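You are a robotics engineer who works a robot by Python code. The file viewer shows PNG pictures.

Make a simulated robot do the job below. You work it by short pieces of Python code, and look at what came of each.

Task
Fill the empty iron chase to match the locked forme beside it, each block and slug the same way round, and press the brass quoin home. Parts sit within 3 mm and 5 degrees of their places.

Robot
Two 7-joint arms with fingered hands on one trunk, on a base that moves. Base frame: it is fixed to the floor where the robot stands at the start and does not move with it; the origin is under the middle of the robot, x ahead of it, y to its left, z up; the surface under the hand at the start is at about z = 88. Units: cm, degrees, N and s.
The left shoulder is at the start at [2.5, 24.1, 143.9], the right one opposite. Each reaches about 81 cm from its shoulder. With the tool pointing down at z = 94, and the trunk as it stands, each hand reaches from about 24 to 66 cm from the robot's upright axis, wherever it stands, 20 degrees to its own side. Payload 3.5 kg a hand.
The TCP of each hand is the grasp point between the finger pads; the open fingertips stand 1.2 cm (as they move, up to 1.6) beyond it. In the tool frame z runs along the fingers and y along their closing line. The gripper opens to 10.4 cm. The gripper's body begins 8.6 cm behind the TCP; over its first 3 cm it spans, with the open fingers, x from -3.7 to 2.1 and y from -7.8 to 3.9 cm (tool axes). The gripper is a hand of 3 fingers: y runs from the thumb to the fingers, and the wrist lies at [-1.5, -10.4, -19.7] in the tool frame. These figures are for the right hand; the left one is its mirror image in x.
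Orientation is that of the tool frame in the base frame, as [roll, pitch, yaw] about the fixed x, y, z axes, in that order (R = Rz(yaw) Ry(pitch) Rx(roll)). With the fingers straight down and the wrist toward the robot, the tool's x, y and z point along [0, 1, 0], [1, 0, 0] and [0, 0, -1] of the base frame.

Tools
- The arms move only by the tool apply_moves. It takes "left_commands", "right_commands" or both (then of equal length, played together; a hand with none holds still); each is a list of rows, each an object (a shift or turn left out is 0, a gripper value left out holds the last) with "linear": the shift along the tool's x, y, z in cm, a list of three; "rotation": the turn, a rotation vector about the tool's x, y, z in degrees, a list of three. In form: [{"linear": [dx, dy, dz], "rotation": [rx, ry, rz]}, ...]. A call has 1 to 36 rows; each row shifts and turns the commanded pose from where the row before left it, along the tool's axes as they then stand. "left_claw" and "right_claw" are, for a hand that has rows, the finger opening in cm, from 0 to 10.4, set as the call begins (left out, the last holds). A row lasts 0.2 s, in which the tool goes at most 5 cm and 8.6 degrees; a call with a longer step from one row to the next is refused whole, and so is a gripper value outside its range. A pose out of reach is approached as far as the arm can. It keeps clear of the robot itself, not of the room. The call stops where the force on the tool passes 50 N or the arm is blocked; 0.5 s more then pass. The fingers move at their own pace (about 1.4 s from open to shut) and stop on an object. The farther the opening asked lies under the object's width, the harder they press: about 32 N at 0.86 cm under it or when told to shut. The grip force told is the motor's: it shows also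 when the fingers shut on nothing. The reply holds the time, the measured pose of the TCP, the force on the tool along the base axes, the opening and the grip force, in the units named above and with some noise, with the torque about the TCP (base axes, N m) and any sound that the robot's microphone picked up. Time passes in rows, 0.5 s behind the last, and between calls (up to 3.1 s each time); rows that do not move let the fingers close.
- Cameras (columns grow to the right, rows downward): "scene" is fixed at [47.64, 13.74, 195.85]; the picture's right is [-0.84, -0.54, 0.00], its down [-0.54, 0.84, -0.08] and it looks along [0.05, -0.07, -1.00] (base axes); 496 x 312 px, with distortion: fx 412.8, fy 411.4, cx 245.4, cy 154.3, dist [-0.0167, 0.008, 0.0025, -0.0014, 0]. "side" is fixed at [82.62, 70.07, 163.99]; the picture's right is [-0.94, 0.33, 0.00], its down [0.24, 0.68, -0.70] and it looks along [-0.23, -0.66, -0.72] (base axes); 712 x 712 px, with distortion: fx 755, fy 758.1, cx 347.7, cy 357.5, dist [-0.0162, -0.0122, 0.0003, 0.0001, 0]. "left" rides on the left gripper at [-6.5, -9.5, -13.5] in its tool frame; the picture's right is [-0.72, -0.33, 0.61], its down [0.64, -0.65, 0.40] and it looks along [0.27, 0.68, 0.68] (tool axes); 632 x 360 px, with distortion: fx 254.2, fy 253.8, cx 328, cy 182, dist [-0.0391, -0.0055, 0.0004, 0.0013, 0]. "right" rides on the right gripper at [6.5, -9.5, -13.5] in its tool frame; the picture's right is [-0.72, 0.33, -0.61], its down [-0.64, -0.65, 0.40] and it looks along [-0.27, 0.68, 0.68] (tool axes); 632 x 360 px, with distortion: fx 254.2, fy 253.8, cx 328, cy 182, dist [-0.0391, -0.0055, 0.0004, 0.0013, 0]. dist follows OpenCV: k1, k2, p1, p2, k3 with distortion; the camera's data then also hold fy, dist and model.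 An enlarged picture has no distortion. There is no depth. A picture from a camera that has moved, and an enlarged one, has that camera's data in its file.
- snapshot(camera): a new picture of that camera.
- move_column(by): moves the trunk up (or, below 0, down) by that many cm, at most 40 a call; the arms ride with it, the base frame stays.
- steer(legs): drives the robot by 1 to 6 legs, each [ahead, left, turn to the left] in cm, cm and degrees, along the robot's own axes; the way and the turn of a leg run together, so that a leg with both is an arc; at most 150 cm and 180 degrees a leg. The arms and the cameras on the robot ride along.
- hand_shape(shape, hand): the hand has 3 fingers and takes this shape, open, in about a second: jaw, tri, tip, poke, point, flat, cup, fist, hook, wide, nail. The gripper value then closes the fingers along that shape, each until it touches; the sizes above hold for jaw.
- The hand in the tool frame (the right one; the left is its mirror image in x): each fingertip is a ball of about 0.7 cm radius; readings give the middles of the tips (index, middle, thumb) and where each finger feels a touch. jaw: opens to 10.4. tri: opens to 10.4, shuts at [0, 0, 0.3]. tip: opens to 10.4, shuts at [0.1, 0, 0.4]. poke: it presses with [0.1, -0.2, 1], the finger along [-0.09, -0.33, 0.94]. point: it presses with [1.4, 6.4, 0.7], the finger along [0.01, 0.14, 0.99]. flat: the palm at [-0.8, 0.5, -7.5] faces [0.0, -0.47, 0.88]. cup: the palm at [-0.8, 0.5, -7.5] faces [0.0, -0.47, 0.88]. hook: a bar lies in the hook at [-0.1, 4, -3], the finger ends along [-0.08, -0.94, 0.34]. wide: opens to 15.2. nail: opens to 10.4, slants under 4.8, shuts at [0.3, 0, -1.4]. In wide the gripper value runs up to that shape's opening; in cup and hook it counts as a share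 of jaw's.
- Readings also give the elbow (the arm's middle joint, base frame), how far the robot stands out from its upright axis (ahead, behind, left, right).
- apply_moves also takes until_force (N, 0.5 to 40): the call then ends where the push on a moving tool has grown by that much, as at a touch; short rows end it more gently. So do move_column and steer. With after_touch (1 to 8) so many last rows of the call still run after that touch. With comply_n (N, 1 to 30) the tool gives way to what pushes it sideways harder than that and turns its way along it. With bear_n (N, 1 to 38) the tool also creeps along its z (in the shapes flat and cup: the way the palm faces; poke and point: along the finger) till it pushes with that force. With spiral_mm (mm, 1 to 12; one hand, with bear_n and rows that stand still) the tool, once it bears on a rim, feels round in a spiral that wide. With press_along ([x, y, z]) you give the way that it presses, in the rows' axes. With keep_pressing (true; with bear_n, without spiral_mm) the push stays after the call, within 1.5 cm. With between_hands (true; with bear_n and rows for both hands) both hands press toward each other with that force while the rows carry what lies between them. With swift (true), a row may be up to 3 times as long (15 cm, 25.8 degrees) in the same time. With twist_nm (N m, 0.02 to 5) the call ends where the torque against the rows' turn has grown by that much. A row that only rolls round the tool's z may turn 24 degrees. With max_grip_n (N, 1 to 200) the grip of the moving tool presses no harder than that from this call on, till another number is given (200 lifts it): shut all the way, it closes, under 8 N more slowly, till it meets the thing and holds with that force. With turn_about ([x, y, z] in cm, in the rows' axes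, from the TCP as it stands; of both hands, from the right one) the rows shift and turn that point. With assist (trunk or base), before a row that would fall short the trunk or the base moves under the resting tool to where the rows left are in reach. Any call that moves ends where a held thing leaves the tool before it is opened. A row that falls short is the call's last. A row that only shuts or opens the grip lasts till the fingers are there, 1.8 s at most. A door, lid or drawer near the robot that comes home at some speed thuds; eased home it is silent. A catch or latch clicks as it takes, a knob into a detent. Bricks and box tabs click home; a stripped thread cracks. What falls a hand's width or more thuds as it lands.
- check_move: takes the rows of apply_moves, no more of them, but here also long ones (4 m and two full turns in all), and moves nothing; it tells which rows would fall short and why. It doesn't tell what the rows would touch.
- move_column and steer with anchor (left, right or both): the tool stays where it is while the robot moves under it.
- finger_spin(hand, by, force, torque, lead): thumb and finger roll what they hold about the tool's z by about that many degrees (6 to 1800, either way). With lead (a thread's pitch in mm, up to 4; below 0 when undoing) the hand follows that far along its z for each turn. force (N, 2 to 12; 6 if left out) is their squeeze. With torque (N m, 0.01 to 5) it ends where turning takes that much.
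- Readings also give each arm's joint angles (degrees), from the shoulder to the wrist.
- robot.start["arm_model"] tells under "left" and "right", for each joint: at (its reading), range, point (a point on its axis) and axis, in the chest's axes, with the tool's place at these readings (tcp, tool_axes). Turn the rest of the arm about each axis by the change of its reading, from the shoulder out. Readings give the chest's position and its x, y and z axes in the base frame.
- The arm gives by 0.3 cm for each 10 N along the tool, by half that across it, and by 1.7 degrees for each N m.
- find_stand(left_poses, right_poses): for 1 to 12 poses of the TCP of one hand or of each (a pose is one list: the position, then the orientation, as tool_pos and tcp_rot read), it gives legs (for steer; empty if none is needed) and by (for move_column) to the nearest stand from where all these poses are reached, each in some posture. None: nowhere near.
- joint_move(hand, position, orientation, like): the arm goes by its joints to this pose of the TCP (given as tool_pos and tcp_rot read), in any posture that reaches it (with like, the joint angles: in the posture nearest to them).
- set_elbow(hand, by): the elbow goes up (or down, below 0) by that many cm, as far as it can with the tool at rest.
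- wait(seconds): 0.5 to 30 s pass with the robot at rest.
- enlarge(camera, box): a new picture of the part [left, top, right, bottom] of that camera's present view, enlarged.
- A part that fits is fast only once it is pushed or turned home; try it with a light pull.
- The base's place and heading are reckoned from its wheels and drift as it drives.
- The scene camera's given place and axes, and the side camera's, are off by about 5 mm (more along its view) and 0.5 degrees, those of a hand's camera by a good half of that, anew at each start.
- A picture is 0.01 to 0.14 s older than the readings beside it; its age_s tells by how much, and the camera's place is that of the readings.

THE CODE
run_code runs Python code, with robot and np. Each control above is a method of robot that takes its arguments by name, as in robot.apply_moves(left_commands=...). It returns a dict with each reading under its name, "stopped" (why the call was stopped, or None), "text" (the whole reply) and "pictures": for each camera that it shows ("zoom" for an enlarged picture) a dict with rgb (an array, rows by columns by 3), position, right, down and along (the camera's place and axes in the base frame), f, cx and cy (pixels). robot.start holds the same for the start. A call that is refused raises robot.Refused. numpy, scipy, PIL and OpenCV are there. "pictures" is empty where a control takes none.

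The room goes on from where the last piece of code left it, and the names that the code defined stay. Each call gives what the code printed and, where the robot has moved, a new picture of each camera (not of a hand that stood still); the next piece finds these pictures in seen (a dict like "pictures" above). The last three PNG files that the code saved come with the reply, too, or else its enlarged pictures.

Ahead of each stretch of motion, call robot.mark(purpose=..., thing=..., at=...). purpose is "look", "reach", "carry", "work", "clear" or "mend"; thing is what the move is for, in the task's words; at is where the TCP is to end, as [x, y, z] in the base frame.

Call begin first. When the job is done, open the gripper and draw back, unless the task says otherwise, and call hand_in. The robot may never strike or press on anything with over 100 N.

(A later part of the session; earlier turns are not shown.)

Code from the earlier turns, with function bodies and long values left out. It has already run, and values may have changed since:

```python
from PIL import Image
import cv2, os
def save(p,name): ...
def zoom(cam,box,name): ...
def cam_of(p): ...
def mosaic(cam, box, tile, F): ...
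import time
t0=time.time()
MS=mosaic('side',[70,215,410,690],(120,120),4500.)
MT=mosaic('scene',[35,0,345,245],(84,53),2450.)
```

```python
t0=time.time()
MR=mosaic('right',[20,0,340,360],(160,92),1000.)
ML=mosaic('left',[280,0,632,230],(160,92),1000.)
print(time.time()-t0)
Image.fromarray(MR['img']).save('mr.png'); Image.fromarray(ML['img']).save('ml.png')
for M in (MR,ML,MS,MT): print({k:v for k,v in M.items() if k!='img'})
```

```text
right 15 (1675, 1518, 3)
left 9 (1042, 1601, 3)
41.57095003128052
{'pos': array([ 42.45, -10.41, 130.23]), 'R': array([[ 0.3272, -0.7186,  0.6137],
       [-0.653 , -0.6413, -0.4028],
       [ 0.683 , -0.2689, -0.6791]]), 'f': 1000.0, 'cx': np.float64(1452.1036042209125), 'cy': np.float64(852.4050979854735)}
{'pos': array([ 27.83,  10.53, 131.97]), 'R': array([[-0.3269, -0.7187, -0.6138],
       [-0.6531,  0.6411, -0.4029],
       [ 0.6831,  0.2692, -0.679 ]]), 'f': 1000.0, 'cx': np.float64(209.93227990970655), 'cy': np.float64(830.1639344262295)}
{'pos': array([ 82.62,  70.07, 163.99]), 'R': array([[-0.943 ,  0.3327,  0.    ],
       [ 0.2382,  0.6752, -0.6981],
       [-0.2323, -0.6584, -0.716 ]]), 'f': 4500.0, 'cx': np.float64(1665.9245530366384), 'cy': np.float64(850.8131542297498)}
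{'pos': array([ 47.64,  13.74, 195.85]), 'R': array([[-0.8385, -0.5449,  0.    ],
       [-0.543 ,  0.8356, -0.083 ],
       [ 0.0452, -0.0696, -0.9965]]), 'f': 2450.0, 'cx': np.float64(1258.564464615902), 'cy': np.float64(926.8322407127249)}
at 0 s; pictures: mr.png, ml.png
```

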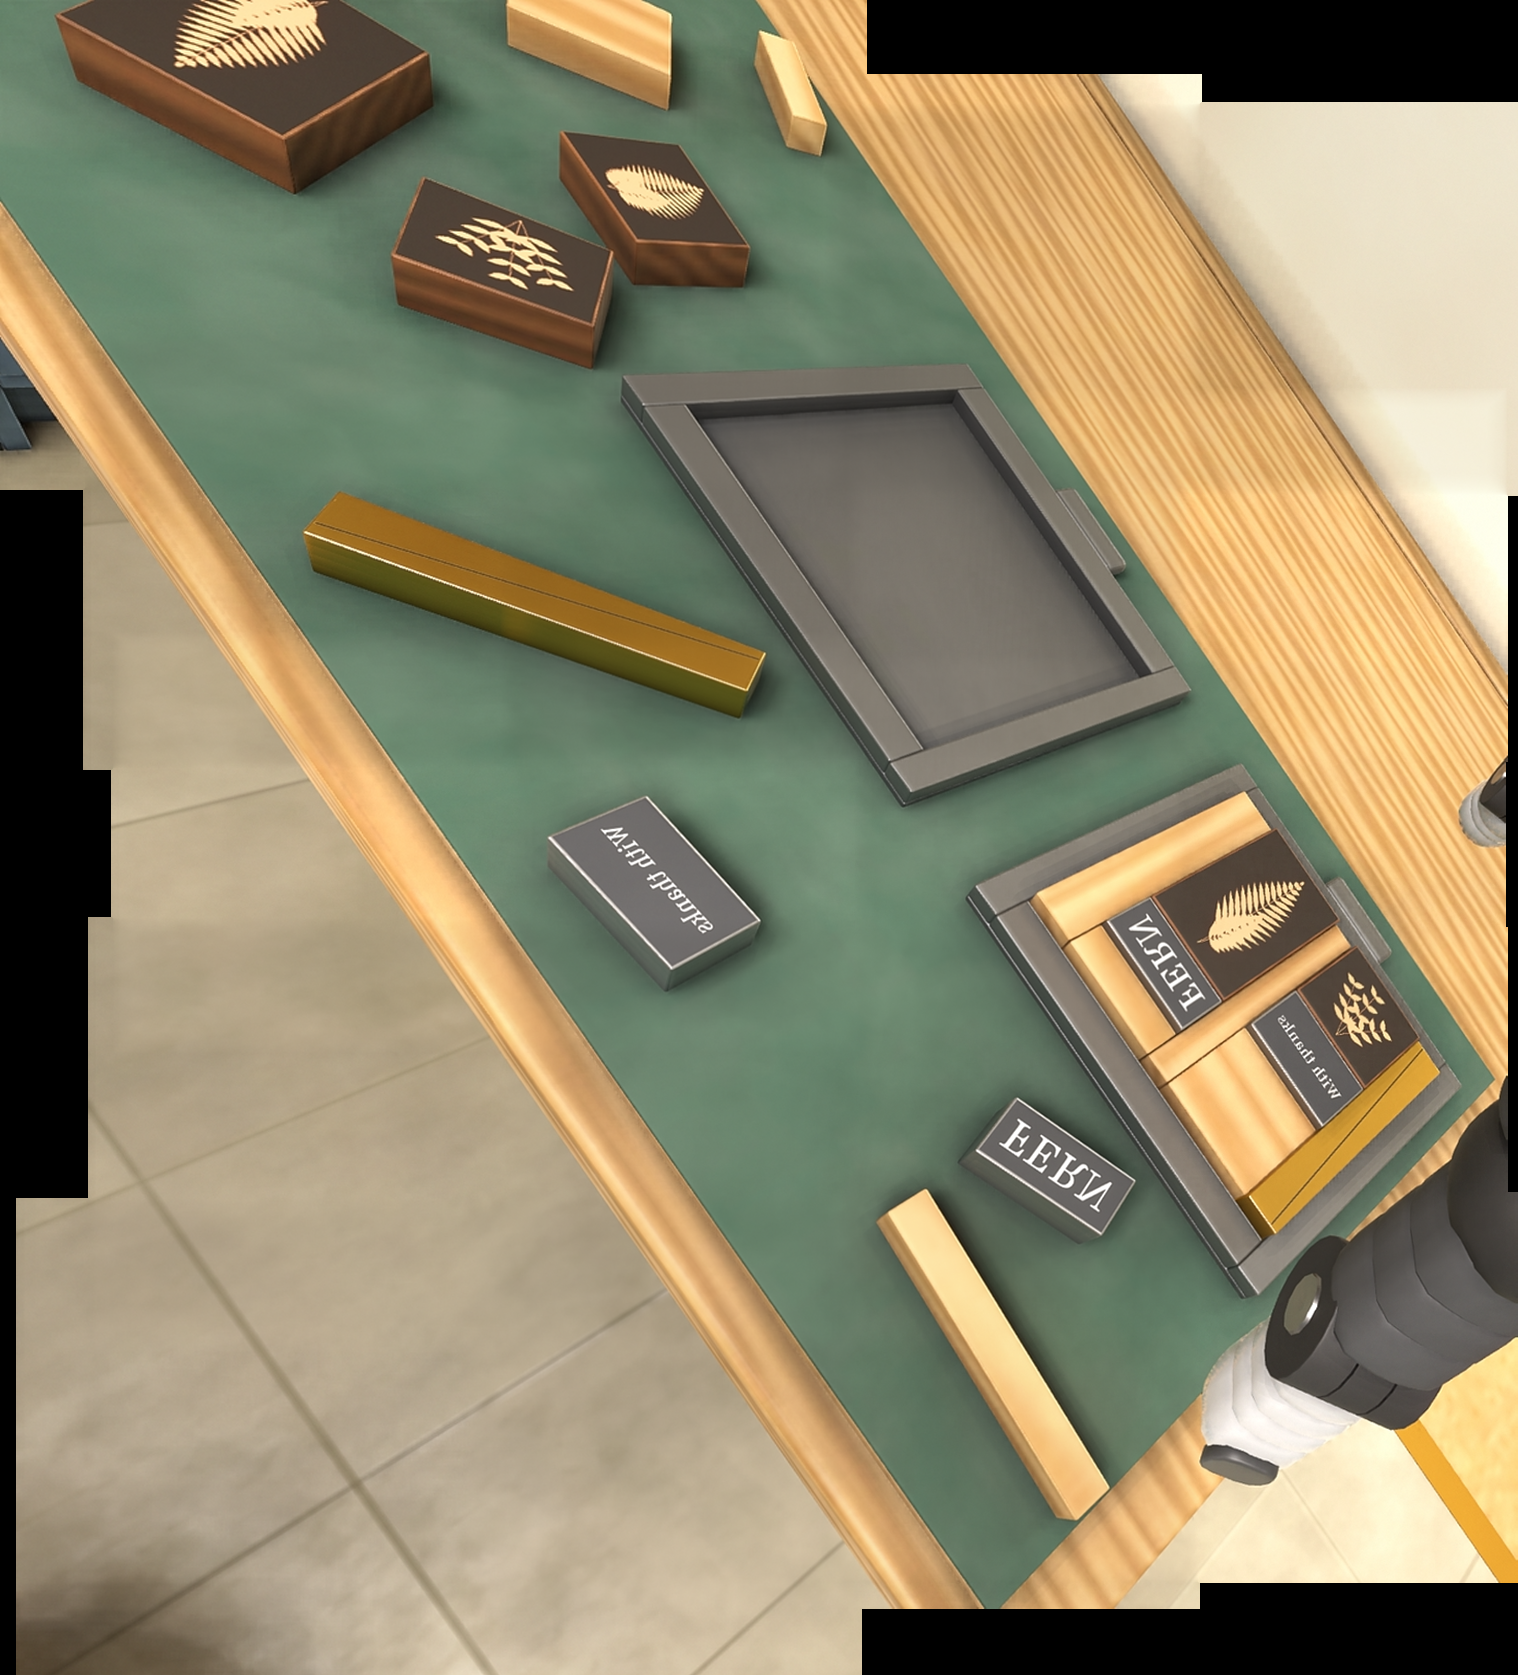

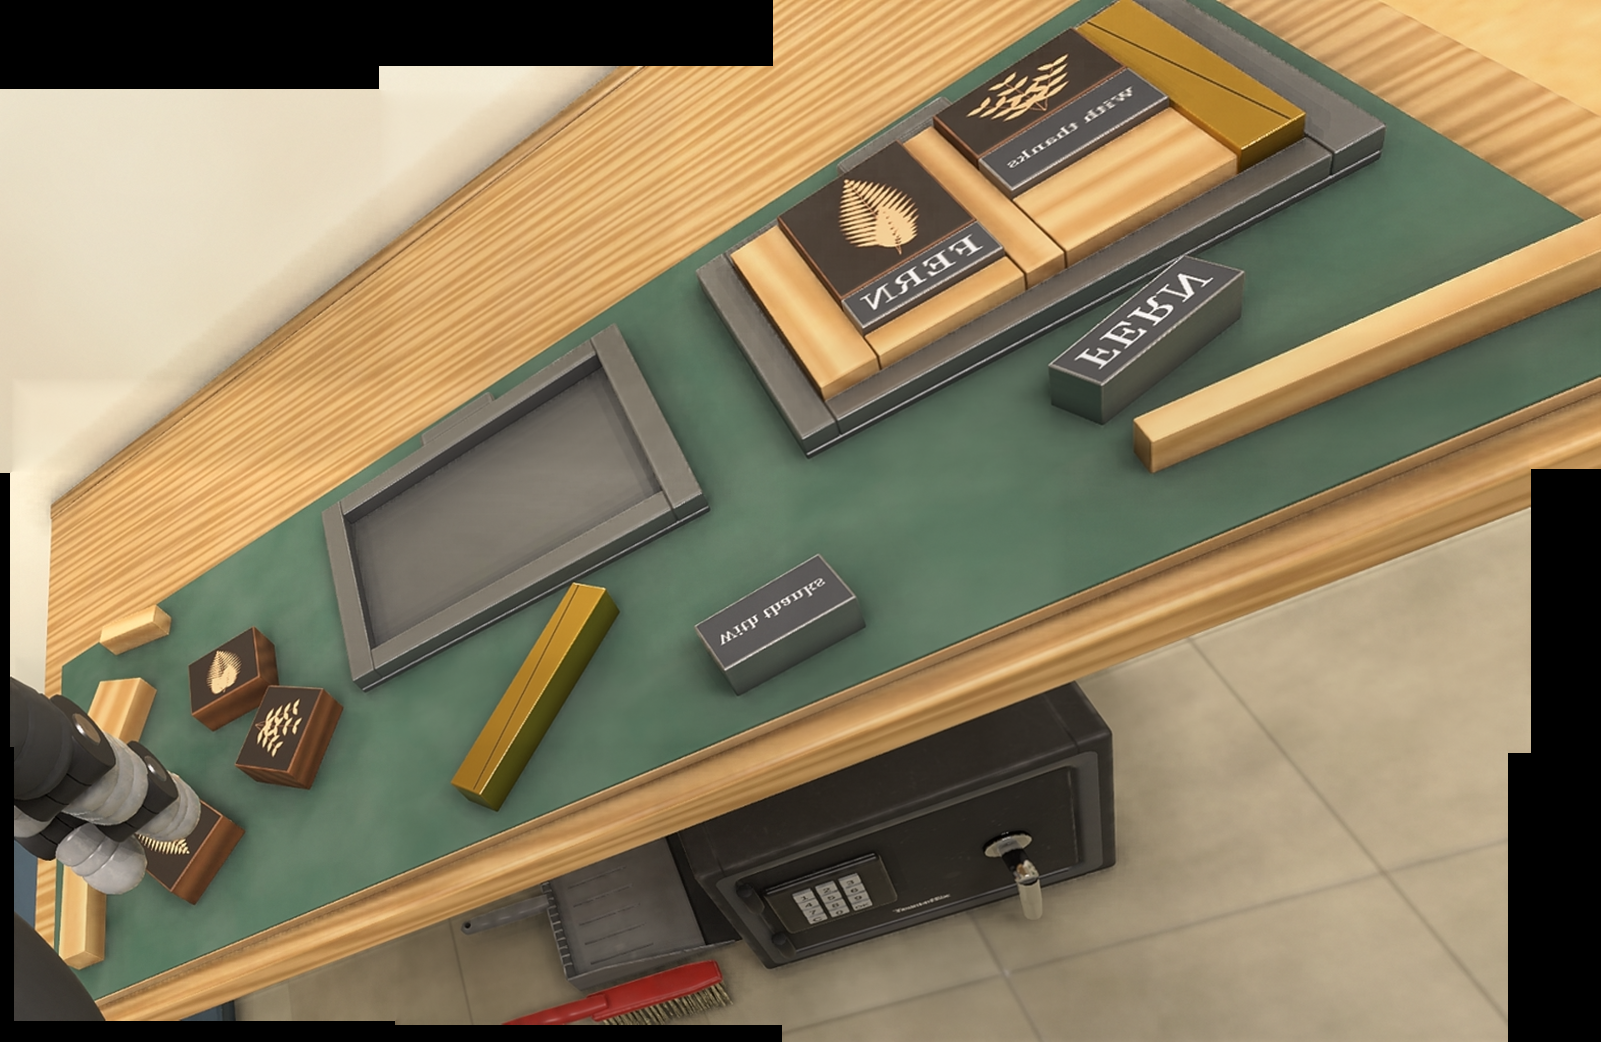

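```python
from scipy.optimize import least_squares
from scipy.spatial.transform import Rotation as Rot
np.set_printoptions(precision=2,suppress=True,linewidth=150)
CAM0={'S':MS,'T':MT,'R':MR,'L':ML}
def orth(R):
    u,s,vt=np.linalg.svd(R); return u@vt
for c in CAM0.values(): c['R']=orth(c['R'])
def proj(c,P):
    q=(np.atleast_2d(P)-c['pos'])@c['R'].T
    return np.stack([c['f']*q[:,0]/q[:,2]+c['cx'],c['f']*q[:,1]/q[:,2]+c['cy']],1)
def ray(c,uv):
    uv=np.atleast_2d(np.array(uv,float))
    return np.stack([(uv[:,0]-c['cx'])/c['f'],(uv[:,1]-c['cy'])/c['f'],np.ones(len(uv))],1)@c['R']
def back(c,uv,z):
    d=ray(c,uv); return c['pos']+d*((z-c['pos'][2])/d[:,2])[:,None]
def corr(c,d):
    c2=dict(c); c2['pos']=c['pos']+d[:3]@c['R']; c2['R']=Rot.from_rotvec(np.radians(d[3:6])).as_matrix()@c['R']; return c2
N=None
obs={
'mat':dict(S=[(587,97),(1477,97),(1552,2182),(64,2176)],T=[N,(1776,426),(457,1400),(49,828)],L=[N,N,N,(62,667)]),
'chase':dict(S=[(563,587),(1073,587),(1031,1131),(442,1130)],T=[(936,269),(1139,541),(771,809),(568,536)],R=[(1190,690),(906,793),(623,377),(970,365)],L=[(614,324),(706,492),(359,679),(322,511)]),
'ref':dict(S=[(674,87),(1115,87),(1084,483),(587,481)],T=[N,(1584,214),(1222,479),(1020,210)],R=[(1461,1085),(1247,1289),(972,887),(1241,765)],L=[N,(1385,126),(806,436),(696,270)]),
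'quoin':dict(S=[(1124,741),(1175,708),(1470,942),(1420,980)],T=[(1037,662),(1080,669),(1033,940),(988,934)],R=[(765,654),(746,690),(304,533),(340,492)],L=[(574,583),(606,588),(483,795),(452,784)]),
'thanks':dict(S=[(1319,502),(1416,494),(1440,621),(1341,630)],T=[(1289,631),(1334,679),(1242,766),(1197,717)],R=[(760,922),(671,968),(548,839),(646,797)],L=[(819,555),(856,596),(727,669),(695,627)]),
'fslug':dict(S=[(1157,191),(1224,177),(1277,277),(1209,292)],T=[(1489,331),(1532,358),(1463,459),(1420,431)],R=[(1135,1181),(1104,1234),(975,1149),(1017,1098)],L=[(1186,256),(1244,272),(1103,383),(1050,367)]),
'reglet':dict(S=[(1354,63),(1392,63),(1375,285),(1334,285)],T=[(1714,347),(1731,373),(1506,520),(1489,494)],R=[(1109,1488),(1076,1520),(889,1211),(925,1189)],L=[N,N,(1152,440),(1134,418)]),
'sprig':dict(S=[(1031,1161),(1210,1262),(1105,1386),(922,1281)],T=[(736,835),(741,963),(640,965),(636,838)],R=[(594,324),(392,255),(424,178),(614,252)],L=[(328,689),(296,767),(236,762),(270,685)]),
'spare':dict(S=[(693,1301),(874,1301),(853,1497),(662,1496)],T=[(553,745),(614,826),(508,902),(447,821)],R=[(750,246),(636,241),(560,133),(680,146)],L=[(255,628),(263,676),N,(189,667)]),
'fern':dict(S=[(1234,1434),(1383,1594),(1106,1797),(959,1624)],T=[(659,1040),(628,1165),(449,1123),(482,998)],R=[(288,138),(56,16),N,(430,54)]),
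'square':dict(S=[(545,1692),(749,1796),(634,1969),(423,1856)],T=[(334,848),(351,975),(249,990),(232,863)]),
'short':dict(S=[(285,1622),(346,1636),(239,1859),(173,1842)],T=[(283,710),(296,741),(178,790),(165,759)]),
'wide':dict(S=[(877,1896),(1433,1921),(1430,2026),(862,1999)],T=[(348,1062),(499,1293),(455,1323),(303,1091)]),
}
for o in obs.values(): o['S']=[None if p is None else ((p[0]+.5)/0.79931-.5,(p[1]+.5)/0.79931-.5) for p in o['S']]
def corners(b):
    x,y,a,l,w,z=b[:6]; ca,sa=np.cos(np.radians(a)),np.sin(np.radians(a))
    loc=np.array([[l,-w],[-l,-w],[-l,w],[l,w]])/2
    return np.c_[x+loc[:,0]*ca-loc[:,1]*sa,y+loc[:,0]*sa+loc[:,1]*ca,np.full(4,z)]
names=list(obs)
B0=[]
for n in names:
    P=back(MS,obs[n]['S'],90.); e=P[0]-P[1]
    B0.append([*P.mean(0)[:2],np.degrees(np.arctan2(e[1],e[0])),np.linalg.norm(e),np.linalg.norm(P[1]-P[2]),90.])
cn=['S','T','R','L']
sig={'S':[.35,.35,.6,.35,.35,.35],'T':[.35,.35,.6,.35,.35,.35],'R':[.2,.2,.3,.2,.2,.2],'L':[.2,.2,.3,.2,.2,.2]}
def res(x):
    r=[]
    cs={k:corr(CAM0[k],x[6*i:6*i+6]) for i,k in enumerate(cn)}
    for i,k in enumerate(cn): r+=list(x[6*i:6*i+6]/np.array(sig[k]))
    for j,n in enumerate(names):
        P=corners(x[24+6*j:30+6*j])
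        for k,pts in obs[n].items():
            uv=proj(cs[k],P)
            for p,q in zip(pts,uv):
                if p is not None: r+=list((q-p)/1.5)
    return np.array(r)
sol=least_squares(res,np.r_[np.zeros(24),np.ravel(B0)],loss='soft_l1')
x=sol.x; print(np.sqrt(np.mean(res(x)**2)))
print(x[:24].reshape(4,6))
BOX={n:x[24+6*j:30+6*j].copy() for j,n in enumerate(names)}
for n in names: print(n,BOX[n])
CAM={k:corr(CAM0[k],x[6*i:6*i+6]) for i,k in enumerate(cn)}
CORR={k:x[6*i:6*i+6].copy() for i,k in enumerate(cn)}
```

```text
0.8037248858122369
[[ 0.17 -0.14 -0.06 -0.14 -0.01 -0.39]
 [ 0.19  0.19 -0.54  0.82 -0.45  0.3 ]
 [-0.02  0.08  0.19 -0.13  0.07  0.01]
 [-0.1  -0.08  0.31 -0.19  0.2  -0.45]]
mat [ 70.54   4.23 -20.08  30.93  71.93  89.07]
chase [ 74.76   2.73 -20.02  15.04  19.89  90.59]
ref [ 66.35 -20.22 -20.02  15.04  19.88  90.65]
quoin [61.69  8.08 23.44  1.88 11.87 91.25]
thanks [ 55.79  -1.13 -13.02   2.88   5.43  91.5 ]
fslug [ 55.43 -17.33  -0.49   2.25   5.47  91.44]
reglet [ 49.63 -19.3  -23.08   1.3   11.93  91.03]
sprig [ 71.63  19.74 -53.81   5.47   4.32  91.51]
spare [ 79.22  20.77 -19.94   4.4    5.43  91.46]
fern [ 72.03  29.34 -70.37   5.48   7.83  91.46]
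square [ 85.52  29.82 -47.17   5.49   4.38  91.06]
short [ 91.88  25.27 -33.62   1.52   5.48  91.02]
wide [ 74.96  36.84 -22.57  11.89   2.27  91.07]
at 0 s; pictures: none, as the robot has not moved
```

```python
from PIL import ImageDraw
TH=-20.02
def frame(b):
    a=np.radians(b[2]); return np.array(b[:2]),np.array([[np.cos(a),np.sin(a)],[-np.sin(a),np.cos(a)]])
def ortho(c,b,z,ar,br,s=50,grid=True):
    # picture: up = +a (away), left = +b
    o,A=frame(b)
    aa=ar[1]-np.arange(int((ar[1]-ar[0])*s))/s; bb=br[1]-np.arange(int((br[1]-br[0])*s))/s
    Bb,Aa=np.meshgrid(bb,aa)
    P=np.c_[o[0]+Aa.ravel()*A[0,0]+Bb.ravel()*A[1,0],o[1]+Aa.ravel()*A[0,1]+Bb.ravel()*A[1,1],np.full(Aa.size,z)]
    uv=proj(c,P).astype(np.float32)
    im=cv2.remap(c['img'],uv[:,0].reshape(Aa.shape),uv[:,1].reshape(Aa.shape),cv2.INTER_CUBIC)
    if grid:
        im=im.copy()
        for v in range(int(np.ceil(ar[0])),int(ar[1])+1):
            y=int(round((ar[1]-v)*s)); cv2.line(im,(0,y),(14,y),(255,0,0),1); cv2.putText(im,str(v),(16,y+4),0,0.45,(255,0,0),1)
        for v in range(int(np.ceil(br[0])),int(br[1])+1):
            x_=int(round((br[1]-v)*s)); cv2.line(im,(x_,0),(x_,14),(255,0,0),1); cv2.putText(im,str(v),(x_-6,28),0,0.45,(255,0,0),1)
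    return im
def sv(im,n): Image.fromarray(im).save(n)
sv(ortho(CAM['T'],BOX['ref'],91.6,(-9,9),(-11,11),60),'o1.png')
sv(ortho(CAM['S'],BOX['ref'],91.6,(-9,9),(-11,11),60),'o2.png')
sv(ortho(CAM['T'],BOX['chase'],90.6,(-9,9),(-11,11),60),'o3.png')
```

```text
at 0 s; pictures: o1.png, o2.png, o3.png
```

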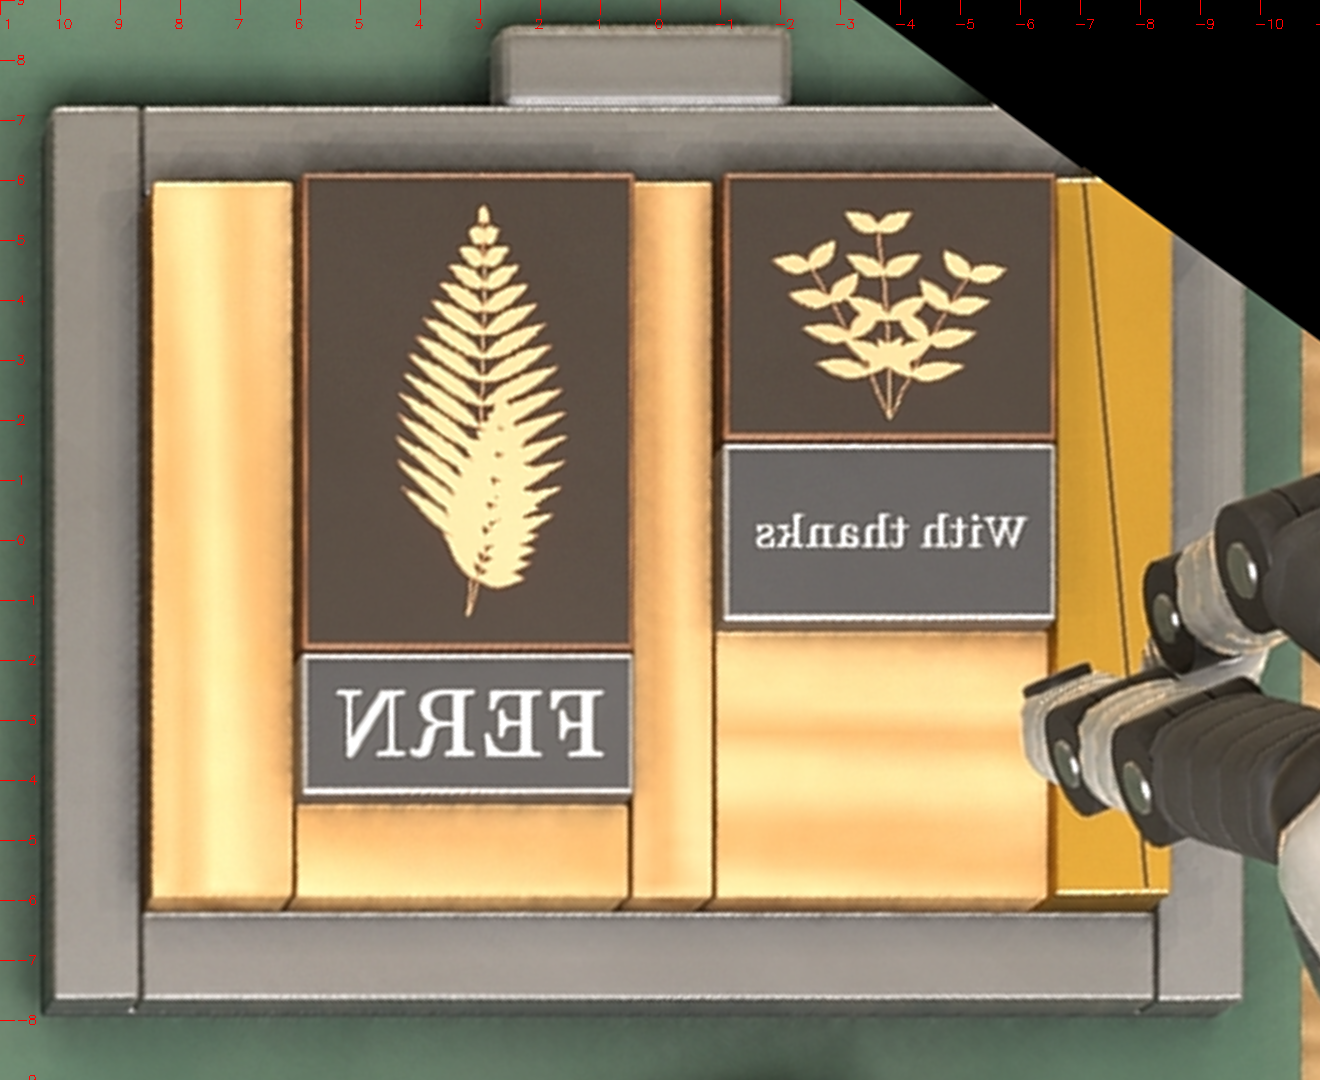

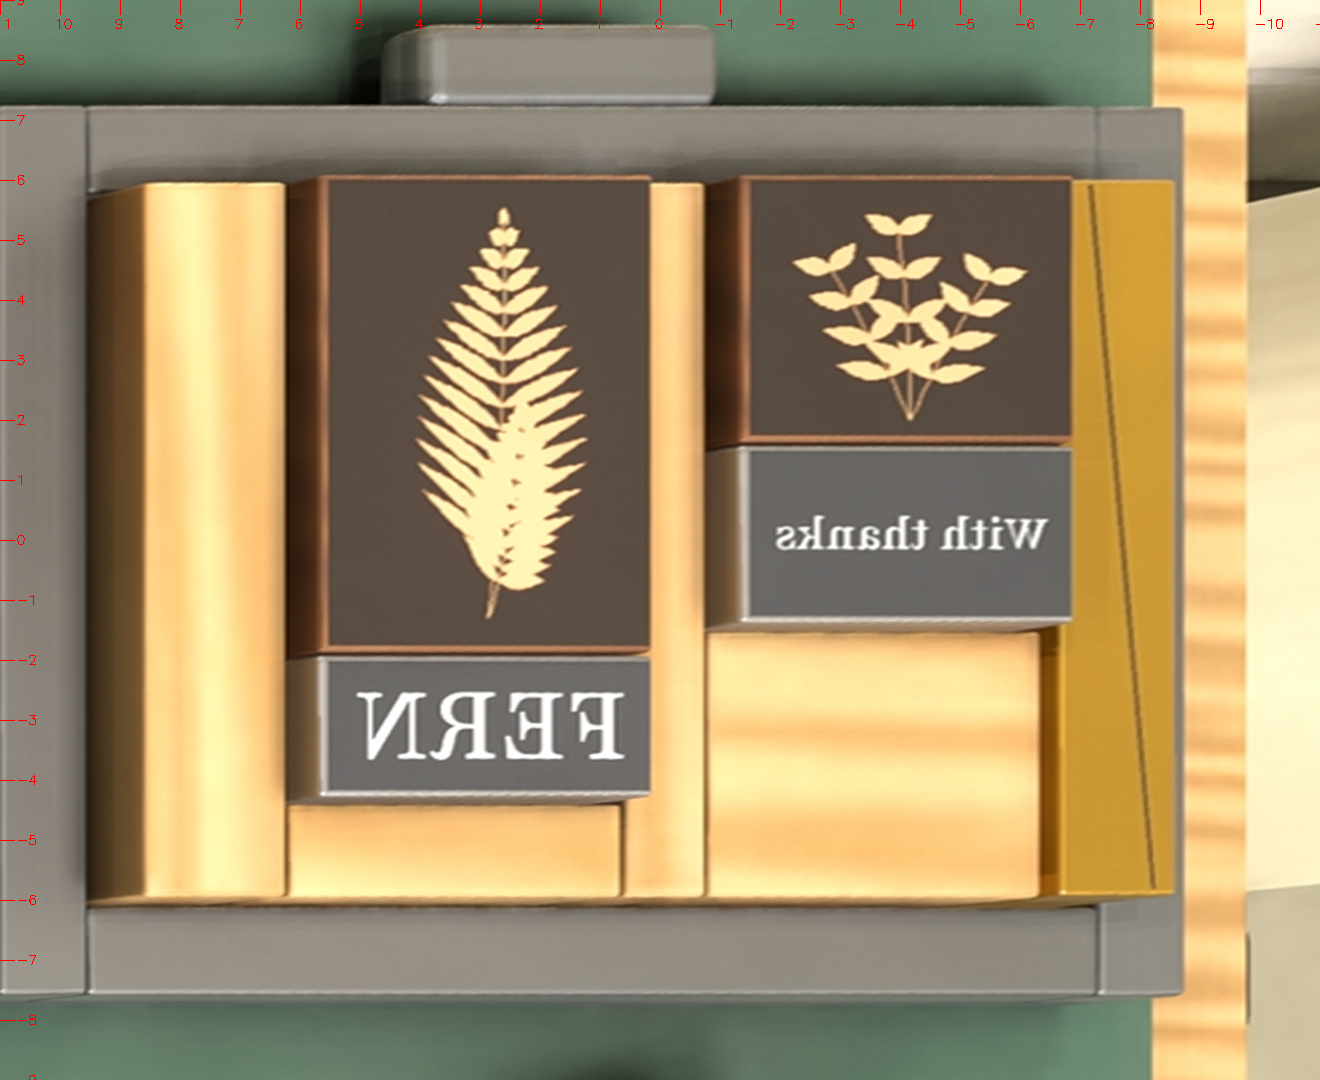

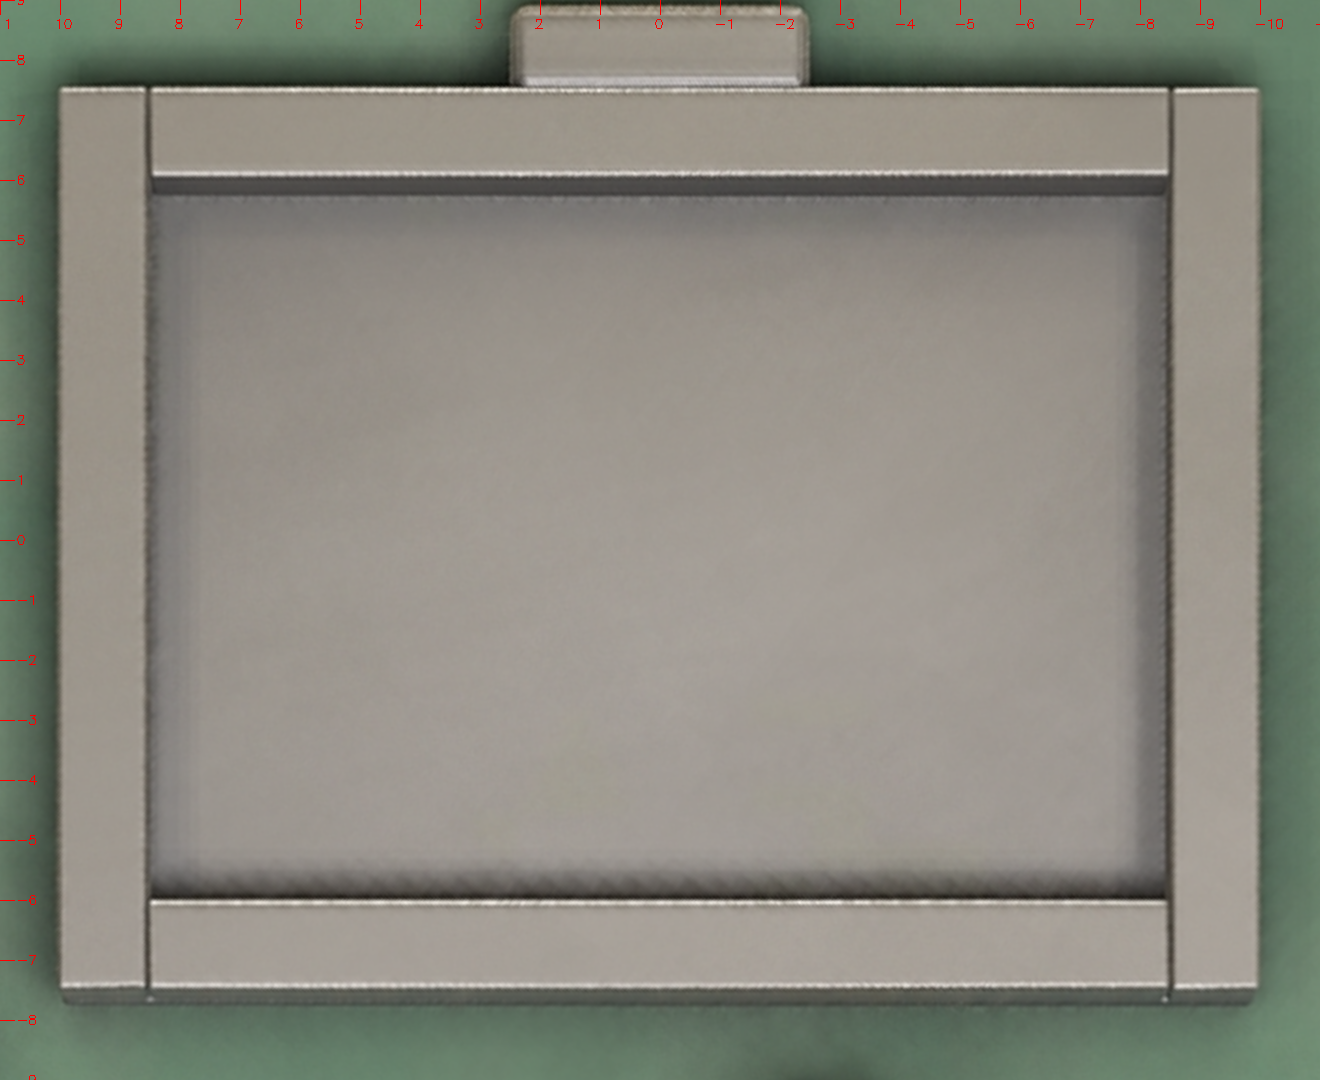

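```python
def tri(pairs):
    A=np.zeros((3,3));bb=np.zeros(3)
    for c,uv in pairs:
        d=ray(c,uv)[0]; d/=np.linalg.norm(d); M=np.eye(3)-np.outer(d,d); A+=M; bb+=M@c['pos']
    return np.linalg.solve(A,bb)
def tw(b,a_,b_,z):
    o,A=frame(b); return np.r_[o+a_*A[0]+b_*A[1],z]
def loc(b,P):
    o,A=frame(b); P=np.atleast_2d(P); return np.c_[(P[:,:2]-o)@A.T,P[:,2]]
def ouv(c,b,z,px,py,ar=(-9,9),br=(-11,11),s=60):
    return proj(c,tw(b,ar[1]-py/s,br[1]-px/s,z))[0]
ref=BOX['ref']
pts={'fernTR':((633,174),(651,176)),'fernTL':((303,174),(323,176)),'fslugBR':((633,794),(651,797)),'fslugBL':((302,794),(321,797)),
'sprigTL':((724,174),(744,176)),'sprigTR':((1055,174),(1072,176)),'thBL':((724,621),(743,622)),'thBR':((1055,621),(1072,622)),
'wideTL':((153,182),(146,183)),'wideTR':((292,182),(286,183)),'wideBR':((293,896),(286,896)),'regTR':((711,182),(702,183)),'regBR':((712,896),(703,896)),'regBL':((632,896),(624,896)),
'qBL':((1056,892),(1060,893)),'qBR':((1169,892),(1173,893)),'shortBR':((628,897),(619,896))}
for k,(t,s_) in pts.items():
    P=tri([(CAM['T'],ouv(CAM['T'],ref,91.6,*t)),(CAM['S'],ouv(CAM['S'],ref,91.6,*s_))]); print(k,loc(ref,P)[0])
# floor of the empty chase
sS=lambda p:((p[0]+.5)/0.79931-.5,(p[1]+.5)/0.79931-.5)
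ch=BOX['chase']
print('floor corner',loc(ch,tri([(CAM['S'],sS((609,645))),(CAM['T'],(930,319)),(CAM['L'],(603,369))])))
print('floor corner',loc(ch,tri([(CAM['R'],(955,402)),(CAM['T'],(621,546)),(CAM['L'],(353,526))])))
zoom('side',[280,20,400,140],'f1')
zoom('side',[520,130,660,270],'f2')
zoom('right',[240,120,440,350],'f3')
```

```text
fernTR [ 5.99  0.52 91.9 ]
fernTL [ 5.97  6.02 91.94]
fslugBR [-4.32  0.52 91.91]
fslugBL [-4.32  6.03 91.93]
sprigTL [ 5.98 -0.98 91.94]
sprigTR [ 5.99 -6.5  91.88]
thBL [-1.43 -0.99 91.91]
thBR [-1.42 -6.5  91.87]
wideTL [ 6.    8.43 91.48]
wideTR [ 5.99  6.12 91.5 ]
wideBR [-5.91  6.1  91.48]
regTR [ 6.   -0.88 91.46]
regBR [-5.91 -0.9  91.45]
regBL [-5.91  0.44 91.47]
qBL [-5.89 -6.58 91.67]
qBR [-5.89 -8.46 91.67]
shortBR [-5.91  0.5  91.45]
floor corner [[ 6.13 -8.49 89.52]]
floor corner [[ 6.11  8.51 89.57]]
f1 {'position': array([ 82.62,  70.07, 163.99]), 'right': array([-0.94,  0.33,  0.  ]), 'down': array([ 0.24,  0.68, -0.7 ]), 'along': array([-0.23, -0.66, -0.72]), 'f': 4458.0, 'cx': 401.8, 'cy': 1993.3, 'age_s': 0.076, 'rgb': (712, 712, 3)}
f2 {'position': array([ 82.62,  70.07, 163.99]), 'right': array([-0.94,  0.33,  0.  ]), 'down': array([ 0.24,  0.68, -0.7 ]), 'along': array([-0.23, -0.66, -0.72]), 'f': 3799.7, 'cx': -868.1, 'cy': 1148.6, 'age_s': 0.076, 'rgb': (712, 712, 3)}
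f3 {'position': array([ 42.45, -10.41, 130.23]), 'right': array([ 0.33, -0.72,  0.61]), 'down': array([-0.65, -0.64, -0.4 ]), 'along': array([ 0.68, -0.27, -0.68]), 'f': 386.0, 'cx': 297.4, 'cy': 95.1, 'age_s': 0.028, 'rgb': (357, 632, 3)}
at 0 s; pictures: f1.png, f2.png, f3.png
```

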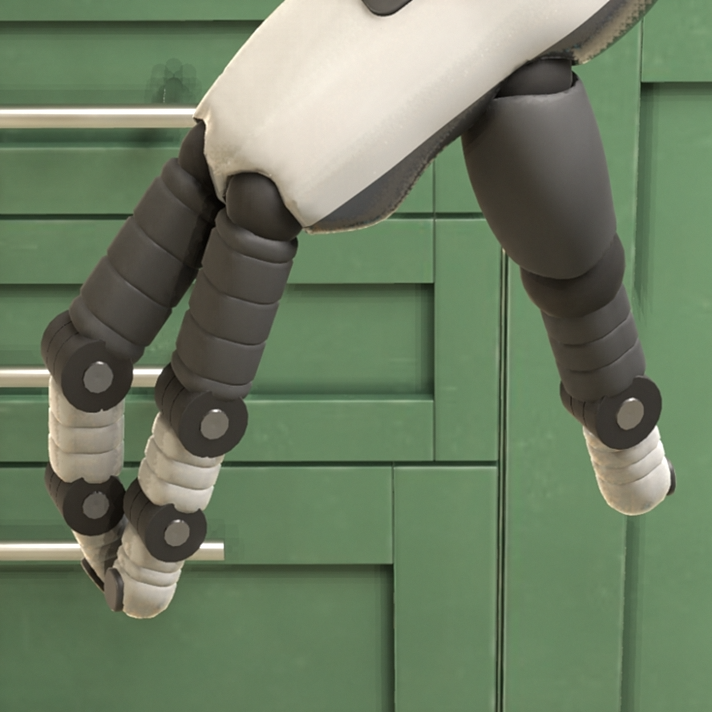

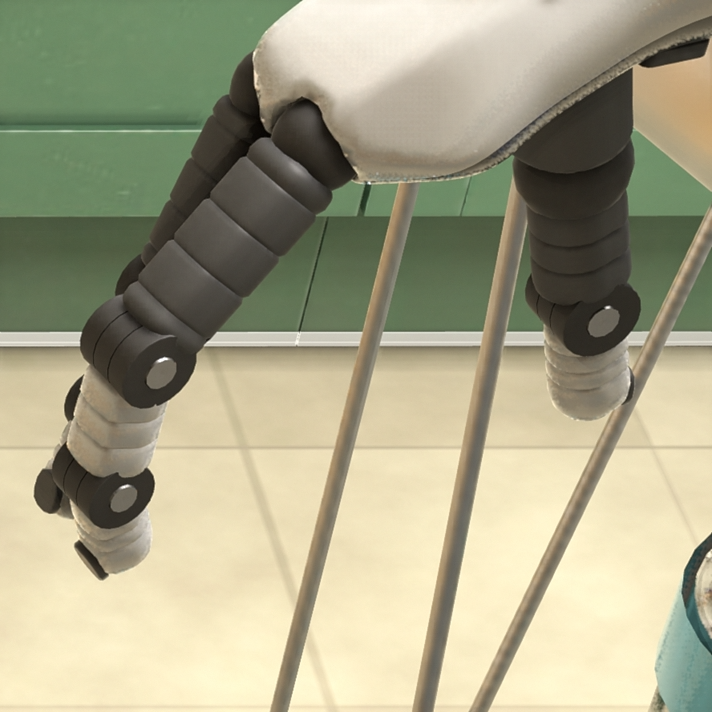

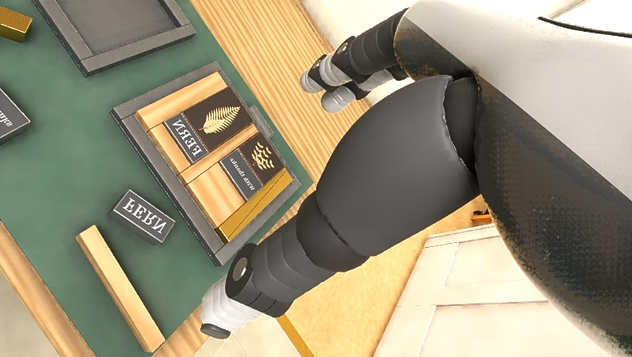

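```python
TB=np.array([0,0,TH])
def toT(P): return loc(TB,P)
for n,uv in dict(safeL=(770,968),safeR=(1114,865),brushR=(730,1003),brushL=(600,1020),panFront=(740,940),panL=(572,985)).items():
    print(n,toT(back(CAM['L'],uv,0.))[0])
print('key',toT(back(CAM['L'],(1032,880),10.))[0])
print('table edge',toT(back(CAM['T'],[(1846,412),(1000,1040),(440,1465)],88.)))
for n in names: print(n,toT(np.r_[BOX[n][:2],BOX[n][5]])[0],BOX[n][2]-TH)
AM=robot.start['arm_model']
def fk(side,q):
    m=AM[side]; R=np.eye(3); t=np.zeros(3); pts=[];axs=[]
    for i in range(7):
        p=np.array(m['point'][i]); a=np.array(m['axis'][i]); a=a/np.linalg.norm(a)
        pts.append(R@p+t); axs.append(R@a)
        th=np.radians(q[i]-m['at'][i]); K=np.array([[0,-a[2],a[1]],[a[2],0,-a[0]],[-a[1],a[0],0]])
        Ri=np.eye(3)+np.sin(th)*K+(1-np.cos(th))*K@K
        t=t+R@(p-Ri@p); R=R@Ri
    return R@np.array(m['tcp'])+t, R@np.array(m['tool_axes']).T, np.array(pts),np.array(axs)
for s in ('left','right'):
    p,R,pts,ax=fk(s,AM[s]['at']); print(p,R,np.linalg.norm(pts[3]-pts[1]),np.linalg.norm(pts[5]-pts[3]),(pts[5]-p)@R, ax[6]@R)
    p,R,pts,ax=fk(s,np.zeros(7)); print(p,pts,ax)
print([m for m in dir(robot) if not m.startswith('_')])
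```

```text
safeL [71.89 32.25  0.  ]
safeR [71.78 -2.09  0.  ]
brushR [69.12 37.92  0.  ]
brushL [71.81 53.66  0.  ]
panFront [76.46 34.2   0.  ]
panL [77.65 55.91  0.  ]
key [69.03  5.88 10.  ]
table edge [[ 48.05 -11.12  88.  ]
 [ 48.01  36.18  88.  ]
 [ 47.66  66.67  88.  ]]
mat [64.83 28.13 89.07] -0.06087483727939613
chase [69.3  28.16 90.59] 0.0018284094459311007
ref [69.26  3.72 90.65] -0.004312685417040996
quoin [55.2  28.72 91.25] 43.45686706039402
thanks [52.81 18.04 91.5 ] 6.999615861178913
fslug [58.02  2.7  91.44] 19.530053261175784
reglet [53.24 -1.15 91.03] -3.0579122752532086
sprig [60.54 43.07 91.51] -33.790157965424584
spare [67.32 46.64 91.46] 0.08454884856953981
fern [57.64 52.22 91.46] -50.34749236473219
square [70.14 57.3  91.06] -27.153077436662077
short [77.68 55.2  91.02] -13.604697737638592
wide [57.82 60.28 91.07] -2.549349160425244
[ 37.12  16.99 -24.74] [[-0.    1.    0.01]
 [ 1.    0.    0.  ]
 [ 0.    0.01 -1.  ]] 30.293329298708652 27.982142519828606 [  1.51 -10.45 -19.72] [-0.  -0.6 -0.8]
[ -1.52  22.54 -80.03] [[  2.    17.35   0.  ]
 [  2.    24.05   0.  ]
 [  2.    24.05  -9.05]
 [  4.87  24.05 -30.16]
 [  2.    24.05 -39.06]
 [  2.    24.05 -57.99]
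 [  2.01  24.05 -63.49]] [[ 0. -1.  0.]
 [ 1.  0.  0.]
 [-0.  0.  1.]
 [-0. -1.  0.]
 [-0. -0.  1.]
 [-0. -1. -0.]
 [-0. -0.  1.]]
[ 51.87 -17.02 -26.37] [[-0.    1.    0.02]
 [ 1.    0.   -0.  ]
 [-0.    0.02 -1.  ]] 30.29225808684457 27.99481559146265 [ -1.5  -10.44 -19.73] [-0.   0.6  0.8]
[ -1.54 -22.54 -80.05] [[  2.   -17.35   0.  ]
 [  2.   -24.05   0.  ]
 [  2.   -24.05  -9.04]
 [  4.87 -24.05 -30.16]
 [  1.99 -24.05 -39.07]
 [  1.99 -24.05 -58.  ]
 [  1.99 -24.05 -63.51]] [[ 0. -1.  0.]
 [-1.  0.  0.]
 [-0.  0. -1.]
 [ 0. -1. -0.]
 [-0.  0. -1.]
 [ 0. -1. -0.]
 [ 0. -0. -1.]]
['Refused', 'start']
at 0 s; pictures: none, as the robot has not moved
```

```python
def Rx(a): a=np.radians(a); return np.array([[1,0,0],[0,np.cos(a),-np.sin(a)],[0,np.sin(a),np.cos(a)]])
def Ry(a): a=np.radians(a); return np.array([[np.cos(a),0,np.sin(a)],[0,1,0],[-np.sin(a),0,np.cos(a)]])
def Rz(a): a=np.radians(a); return np.array([[np.cos(a),-np.sin(a),0],[np.sin(a),np.cos(a),0],[0,0,1]])
RD=np.array([[0,1,0],[1,0,0],[0,0,-1.]])
def Rdown(psi): return Rz(psi)@RD
_,RT0,_,_=fk('left',np.zeros(7)); RT0=orth(RT0)
LIM=np.array(AM['left']['range'])
MY=np.diag([1,-1,1.]); MX=np.diag([-1,1,1.])
U=np.array([2.87,0,-30.16]); Fv=np.array([-2.87,0,-27.83])
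q4s=np.linspace(12,150,600); ds=np.array([np.linalg.norm(U+Ry(-q)@Fv) for q in q4s])
PH=np.arange(-180,180,4.)
def ik_all(side,p,R):
    # p,R in the chest frame; returns q (n,7), elbow (n,3) for all swivels
    if side=='right': p=MY@p; R=MY@R@MX
    W=p+R@np.array([1.5,-10.45,-19.72])-np.array([2,24.05,0]); d=np.linalg.norm(W)
    if d>ds[0] or d<ds[-1]: return None
    q4=np.interp(-d,-ds,q4s); w0=U+Ry(-q4)@Fv; n=W/d; w0n=w0/np.linalg.norm(w0)
    ax=np.cross(w0n,n); R0=Rot.from_rotvec(ax/np.linalg.norm(ax)*np.arccos(np.clip(w0n@n,-1,1))).as_matrix()
    R03=Rot.from_rotvec(np.radians(PH)[:,None]*n).as_matrix()@R0
    e=Rot.from_matrix(R03).as_euler('YXZ',degrees=True)
    R47=np.transpose(R03@Ry(-q4),(0,2,1))@R@RT0.T
    w=Rot.from_matrix(R47).as_euler('ZYZ',degrees=True)
    q=np.c_[-e[:,0],e[:,1],e[:,2],np.full(len(PH),q4),w[:,0],-w[:,1],w[:,2]]
    el=R03@U+np.array([2,24.05,0])
    return q,el,d
def margin(side,p,R,full=False):
    r=ik_all(side,p,R)
    if r is None: return (-99,None,None) if full else -99
    q,el,d=r
    m=np.minimum(q-LIM[:,0],LIM[:,1]-q); m[:,3]=np.minimum(m[:,3],q[:,3]-25)
    m=m.min(1)
    m=np.minimum(m,(np.hypot(el[:,0],el[:,1])-22)*3)   # elbow off the trunk
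    m=np.minimum(m,(3-el[:,2])*3)
    i=np.argmax(m)
    return (m[i],q[i],el[i]) if full else m[i]
print(margin('left',np.array(AM['left']['tcp']),np.array(AM['left']['tool_axes']).T,True))
print(margin('right',np.array(AM['right']['tcp']),np.array(AM['right']['tool_axes']).T,True))
def mT(side,stand,a,b,z,psi,full=False):
    sa,sb,sh,cz=stand
    Rc=Rz(sh)@Ry(0.86); pc=np.array([sa,sb,cz])+Rz(sh)@np.array([.5,0,0])
    return margin(side,Rc.T@(np.array([a,b,z])-pc),Rc.T@Rdown(psi),full)
import warnings; warnings.filterwarnings('ignore')
PT={n:toT(np.r_[BOX[n][:2],BOX[n][5]])[0] for n in names}
def rng(side,stand,n,th=5):
    ps=np.arange(-180,180,10); ok=[mT(side,stand,PT[n][0],PT[n][1],92,p)>th for p in ps]
    return ''.join('#' if o else ('|' if p%90==0 else '.') for o,p in zip(ok,ps))
for stand in [(26,28,0,143.9),(26,28,0,135),(30,28,0,140),(30,28,0,132)]:
    print(stand)
    for n in ['chase','wide','fern','sprig','square','short','quoin','thanks','fslug','reglet']:
        print('%-7s'%n,rng('left',stand,n),' ',rng('right',stand,n))
```

```text
(np.float64(4.468478490328891), array([  29.87,   33.28,  -36.58,  139.53,   22.16, -110.34,   52.2 ]), array([ 17.02,  39.17, -21.53]))
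(np.float64(35.851845100986736), array([ 64.19,  39.42, -69.08, 104.47,  38.96, -79.15,  60.81]), array([24.95, 41.13, -9.96]))
(26, 28, 0, 143.9)
chase   |.......#################..|........   |........|...################.......
wide    ###############################..###   |........|........|........|........
fern    #############################.######   |........|........|........|........
sprig   ############################...#####   |........|........|###########......
square  |.......########################....   |........|........|........|........
short   |........|..###############|........   |........|........|........|........
quoin   ###########################|..######   #####....|##########################
thanks  |.###################......|........   ##########..########################
fslug   |........|........|........|........   ######..############################
reglet  |........|........|........|........   ####################################
(26, 28, 0, 135)
chase   |....######################|........   |........|######################....
wide    ############################...#####   |........|........|........|........
fern    ###########################|.#######   |........|........|....#####........
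sprig   ##########################.|..######   |........|.......###############....
square  ################################.###   |........|........|........|........
short   |........#####################......   |........|........|........|........
quoin   ########################...|########   #########|...#######################
thanks  ######################.....|........   ############..######################
fslug   |........|........|........|........   ########.|##########################
reglet  |........|........|........|........   #########|##########################
(30, 28, 0, 140)
chase   |...#######################|........   |........|#######################...
wide    ####################################   |........|........|........|........
fern    ####################################   |........|........|.....###|........
sprig   ##########################.|########   |........|........##############....
square  ####################################   |........|........|........|........
short   |........######################.....   |........|........|........|........
quoin   ########################...#########   #########|...#######################
thanks  #####################......|........   ####################################
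fslug   |........|........|........|........   ####################################
reglet  |........|........|........|........   ####################################
(30, 28, 0, 132)
chase   ############################........   #........###########################
wide    ###########################|.#######   |........|........|........|........
fern    #################.|...###..#########   |........|........|....######.......
sprig   ########################...#########   |........|.......#################..
square  #############################.....##   |........|........|........|........
short   |.....############################..   |........|........|........|........
quoin   ######################....##########   ###########...######################
thanks  ####################.......|.......#   ###################.....############
fslug   |........####.....|........|........   ##########.####...|#################
reglet  |........|........|........|........   ############......|..###############
at 0 s; pictures: none, as the robot has not moved
```

```python
CH=PT['chase']
CELL=dict(wide=(0,7.3),fern=(2.0,3.3),fslug=(-3.2,3.3),short=(-5.2,3.3),reglet=(0,-0.2),sprig=(3.75,-3.7),thanks=(0,-3.7),square=(-3.75,-3.7),quoin=(0,-7.5))
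PLAN=[('wide','left',-92.5,-90),('reglet','right',-3,90),('short','left',-13.6,0),('fern','left',-140.35,0),('fslug','right',-70.5,90),('square','left',-117.15,0),('square','left',62.85,0),('sprig','left',-123.8,0),('thanks','right',-83,90),('quoin','right',-46.5,0),('quoin','left',-46.5,0)]
def allm(side,stand,a,b,z,psi):
    sa,sb,sh,cz=stand
    Rc=Rz(sh)@Ry(0.86); pc=np.array([sa,sb,cz])+Rz(sh)@np.array([.5,0,0])
    r=ik_all(side,Rc.T@(np.array([a,b,z])-pc),Rc.T@Rdown(psi))
    if r is None: return None
    q,el,d=r
    m=np.minimum(q-LIM[:,0],LIM[:,1]-q); m[:,3]=np.minimum(m[:,3],q[:,3]-25); m=m.min(1)
    m=np.minimum(m,(np.hypot(el[:,0],el[:,1])-22)*3); m=np.minimum(m,(3-el[:,2])*3)
    return q,m
def pathm(side,stand,pts):
    best=None
    for p in pts:
        r=allm(side,stand,*p)
        if r is None: return -99
        q,m=r
        if best is None: best=m
        else:
            D=np.abs(q[:,None]-qp[None]).max(2)<30
            best=np.minimum(m,np.where(D,best[None],-99).max(1))
        qp=q
    return best.max()
def pp(n,p0,p1):
    A=np.array([PT[n][0],PT[n][1],91.5,p0]); B=np.array([CH[0]+CELL[n][0],CH[1]+CELL[n][1],92,p1])
    return [A]+[A+(B-A)*t+np.array([0,0,6,0]) for t in np.linspace(0,1,20)]+[B]
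for sa in (26,28,30):
  for sb in (26,29):
    for cz in (143.9,140,137,134):
        print((sa,sb,cz),[int(pathm(s,(sa,sb,0,cz),pp(n,p0,p1))) for n,s,p0,p1 in PLAN])
zoom('side',[470,0,712,640],'g1')
```

```text
(26, 26, 143.9) [34, 15, 37, 39, 11, -99, 31, 25, -6, 11, 21]
(26, 26, 140) [44, 8, 32, 37, 8, -1, 28, 28, -10, 10, 22]
(26, 26, 137) [44, 2, 28, 33, 7, 14, 25, 30, -17, 8, 17]
(26, 26, 134) [40, -2, 24, 29, 6, 23, 22, 31, -20, 7, 13]
(26, 29, 143.9) [32, 16, 36, 34, 14, -99, 25, 19, -5, 11, 14]
(26, 29, 140) [42, 9, 33, 37, 10, 8, 27, 22, -9, 8, 18]
(26, 29, 137) [41, 4, 31, 34, 9, 20, 24, 24, -15, 7, 19]
(26, 29, 134) [37, 0, 27, 30, 9, 27, 21, 26, -17, 5, 16]
(28, 26, 143.9) [41, 13, 34, 39, 9, -99, 29, 27, -7, 10, 22]
(28, 26, 140) [44, 5, 29, 33, 5, 16, 26, 30, -14, 7, 19]
(28, 26, 137) [39, 0, 24, 28, 4, 25, 24, 31, -17, 5, 14]
(28, 26, 134) [36, -5, 21, 24, 2, 24, 21, 31, -21, 4, 10]
(28, 29, 143.9) [39, 14, 34, 36, 13, 3, 26, 21, -6, 9, 16]
(28, 29, 140) [41, 7, 31, 34, 8, 21, 25, 24, -10, 6, 19]
(28, 29, 137) [37, 1, 27, 29, 6, 27, 23, 26, -15, 5, 17]
(28, 29, 134) [33, -3, 24, 26, 5, 26, 20, 27, -18, 3, 13]
(30, 26, 143.9) [46, 11, 32, 35, 10, 11, 27, 28, -10, 7, 23]
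(30, 26, 140) [39, 3, 25, 29, 6, 26, 24, 31, -13, 4, 16]
(30, 26, 137) [35, -1, 21, 24, 1, 24, 23, 30, -17, 2, 11]
(30, 26, 134) [31, -99, 17, 20, 0, 20, 19, 27, -21, 1, 7]
(30, 29, 143.9) [43, 13, 31, 36, 14, 17, 25, 23, -6, 6, 17]
(30, 29, 140) [37, 5, 28, 30, 9, 26, 24, 25, -10, 4, 19]
(30, 29, 137) [32, 0, 24, 25, 5, 25, 22, 27, -13, 1, 14]
(30, 29, 134) [29, -5, 20, 21, 2, 22, 18, 28, -18, 0, 10]
g1 {'position': array([ 82.62,  70.07, 163.99]), 'right': array([-0.94,  0.33,  0.  ]), 'down': array([ 0.24,  0.68, -0.7 ]), 'along': array([-0.23, -0.66, -0.72]), 'f': 835.6, 'cx': 301.2, 'cy': 398.2, 'age_s': 0.076, 'rgb': (712, 712, 3)}
at 0 s; pictures: g1.png
```

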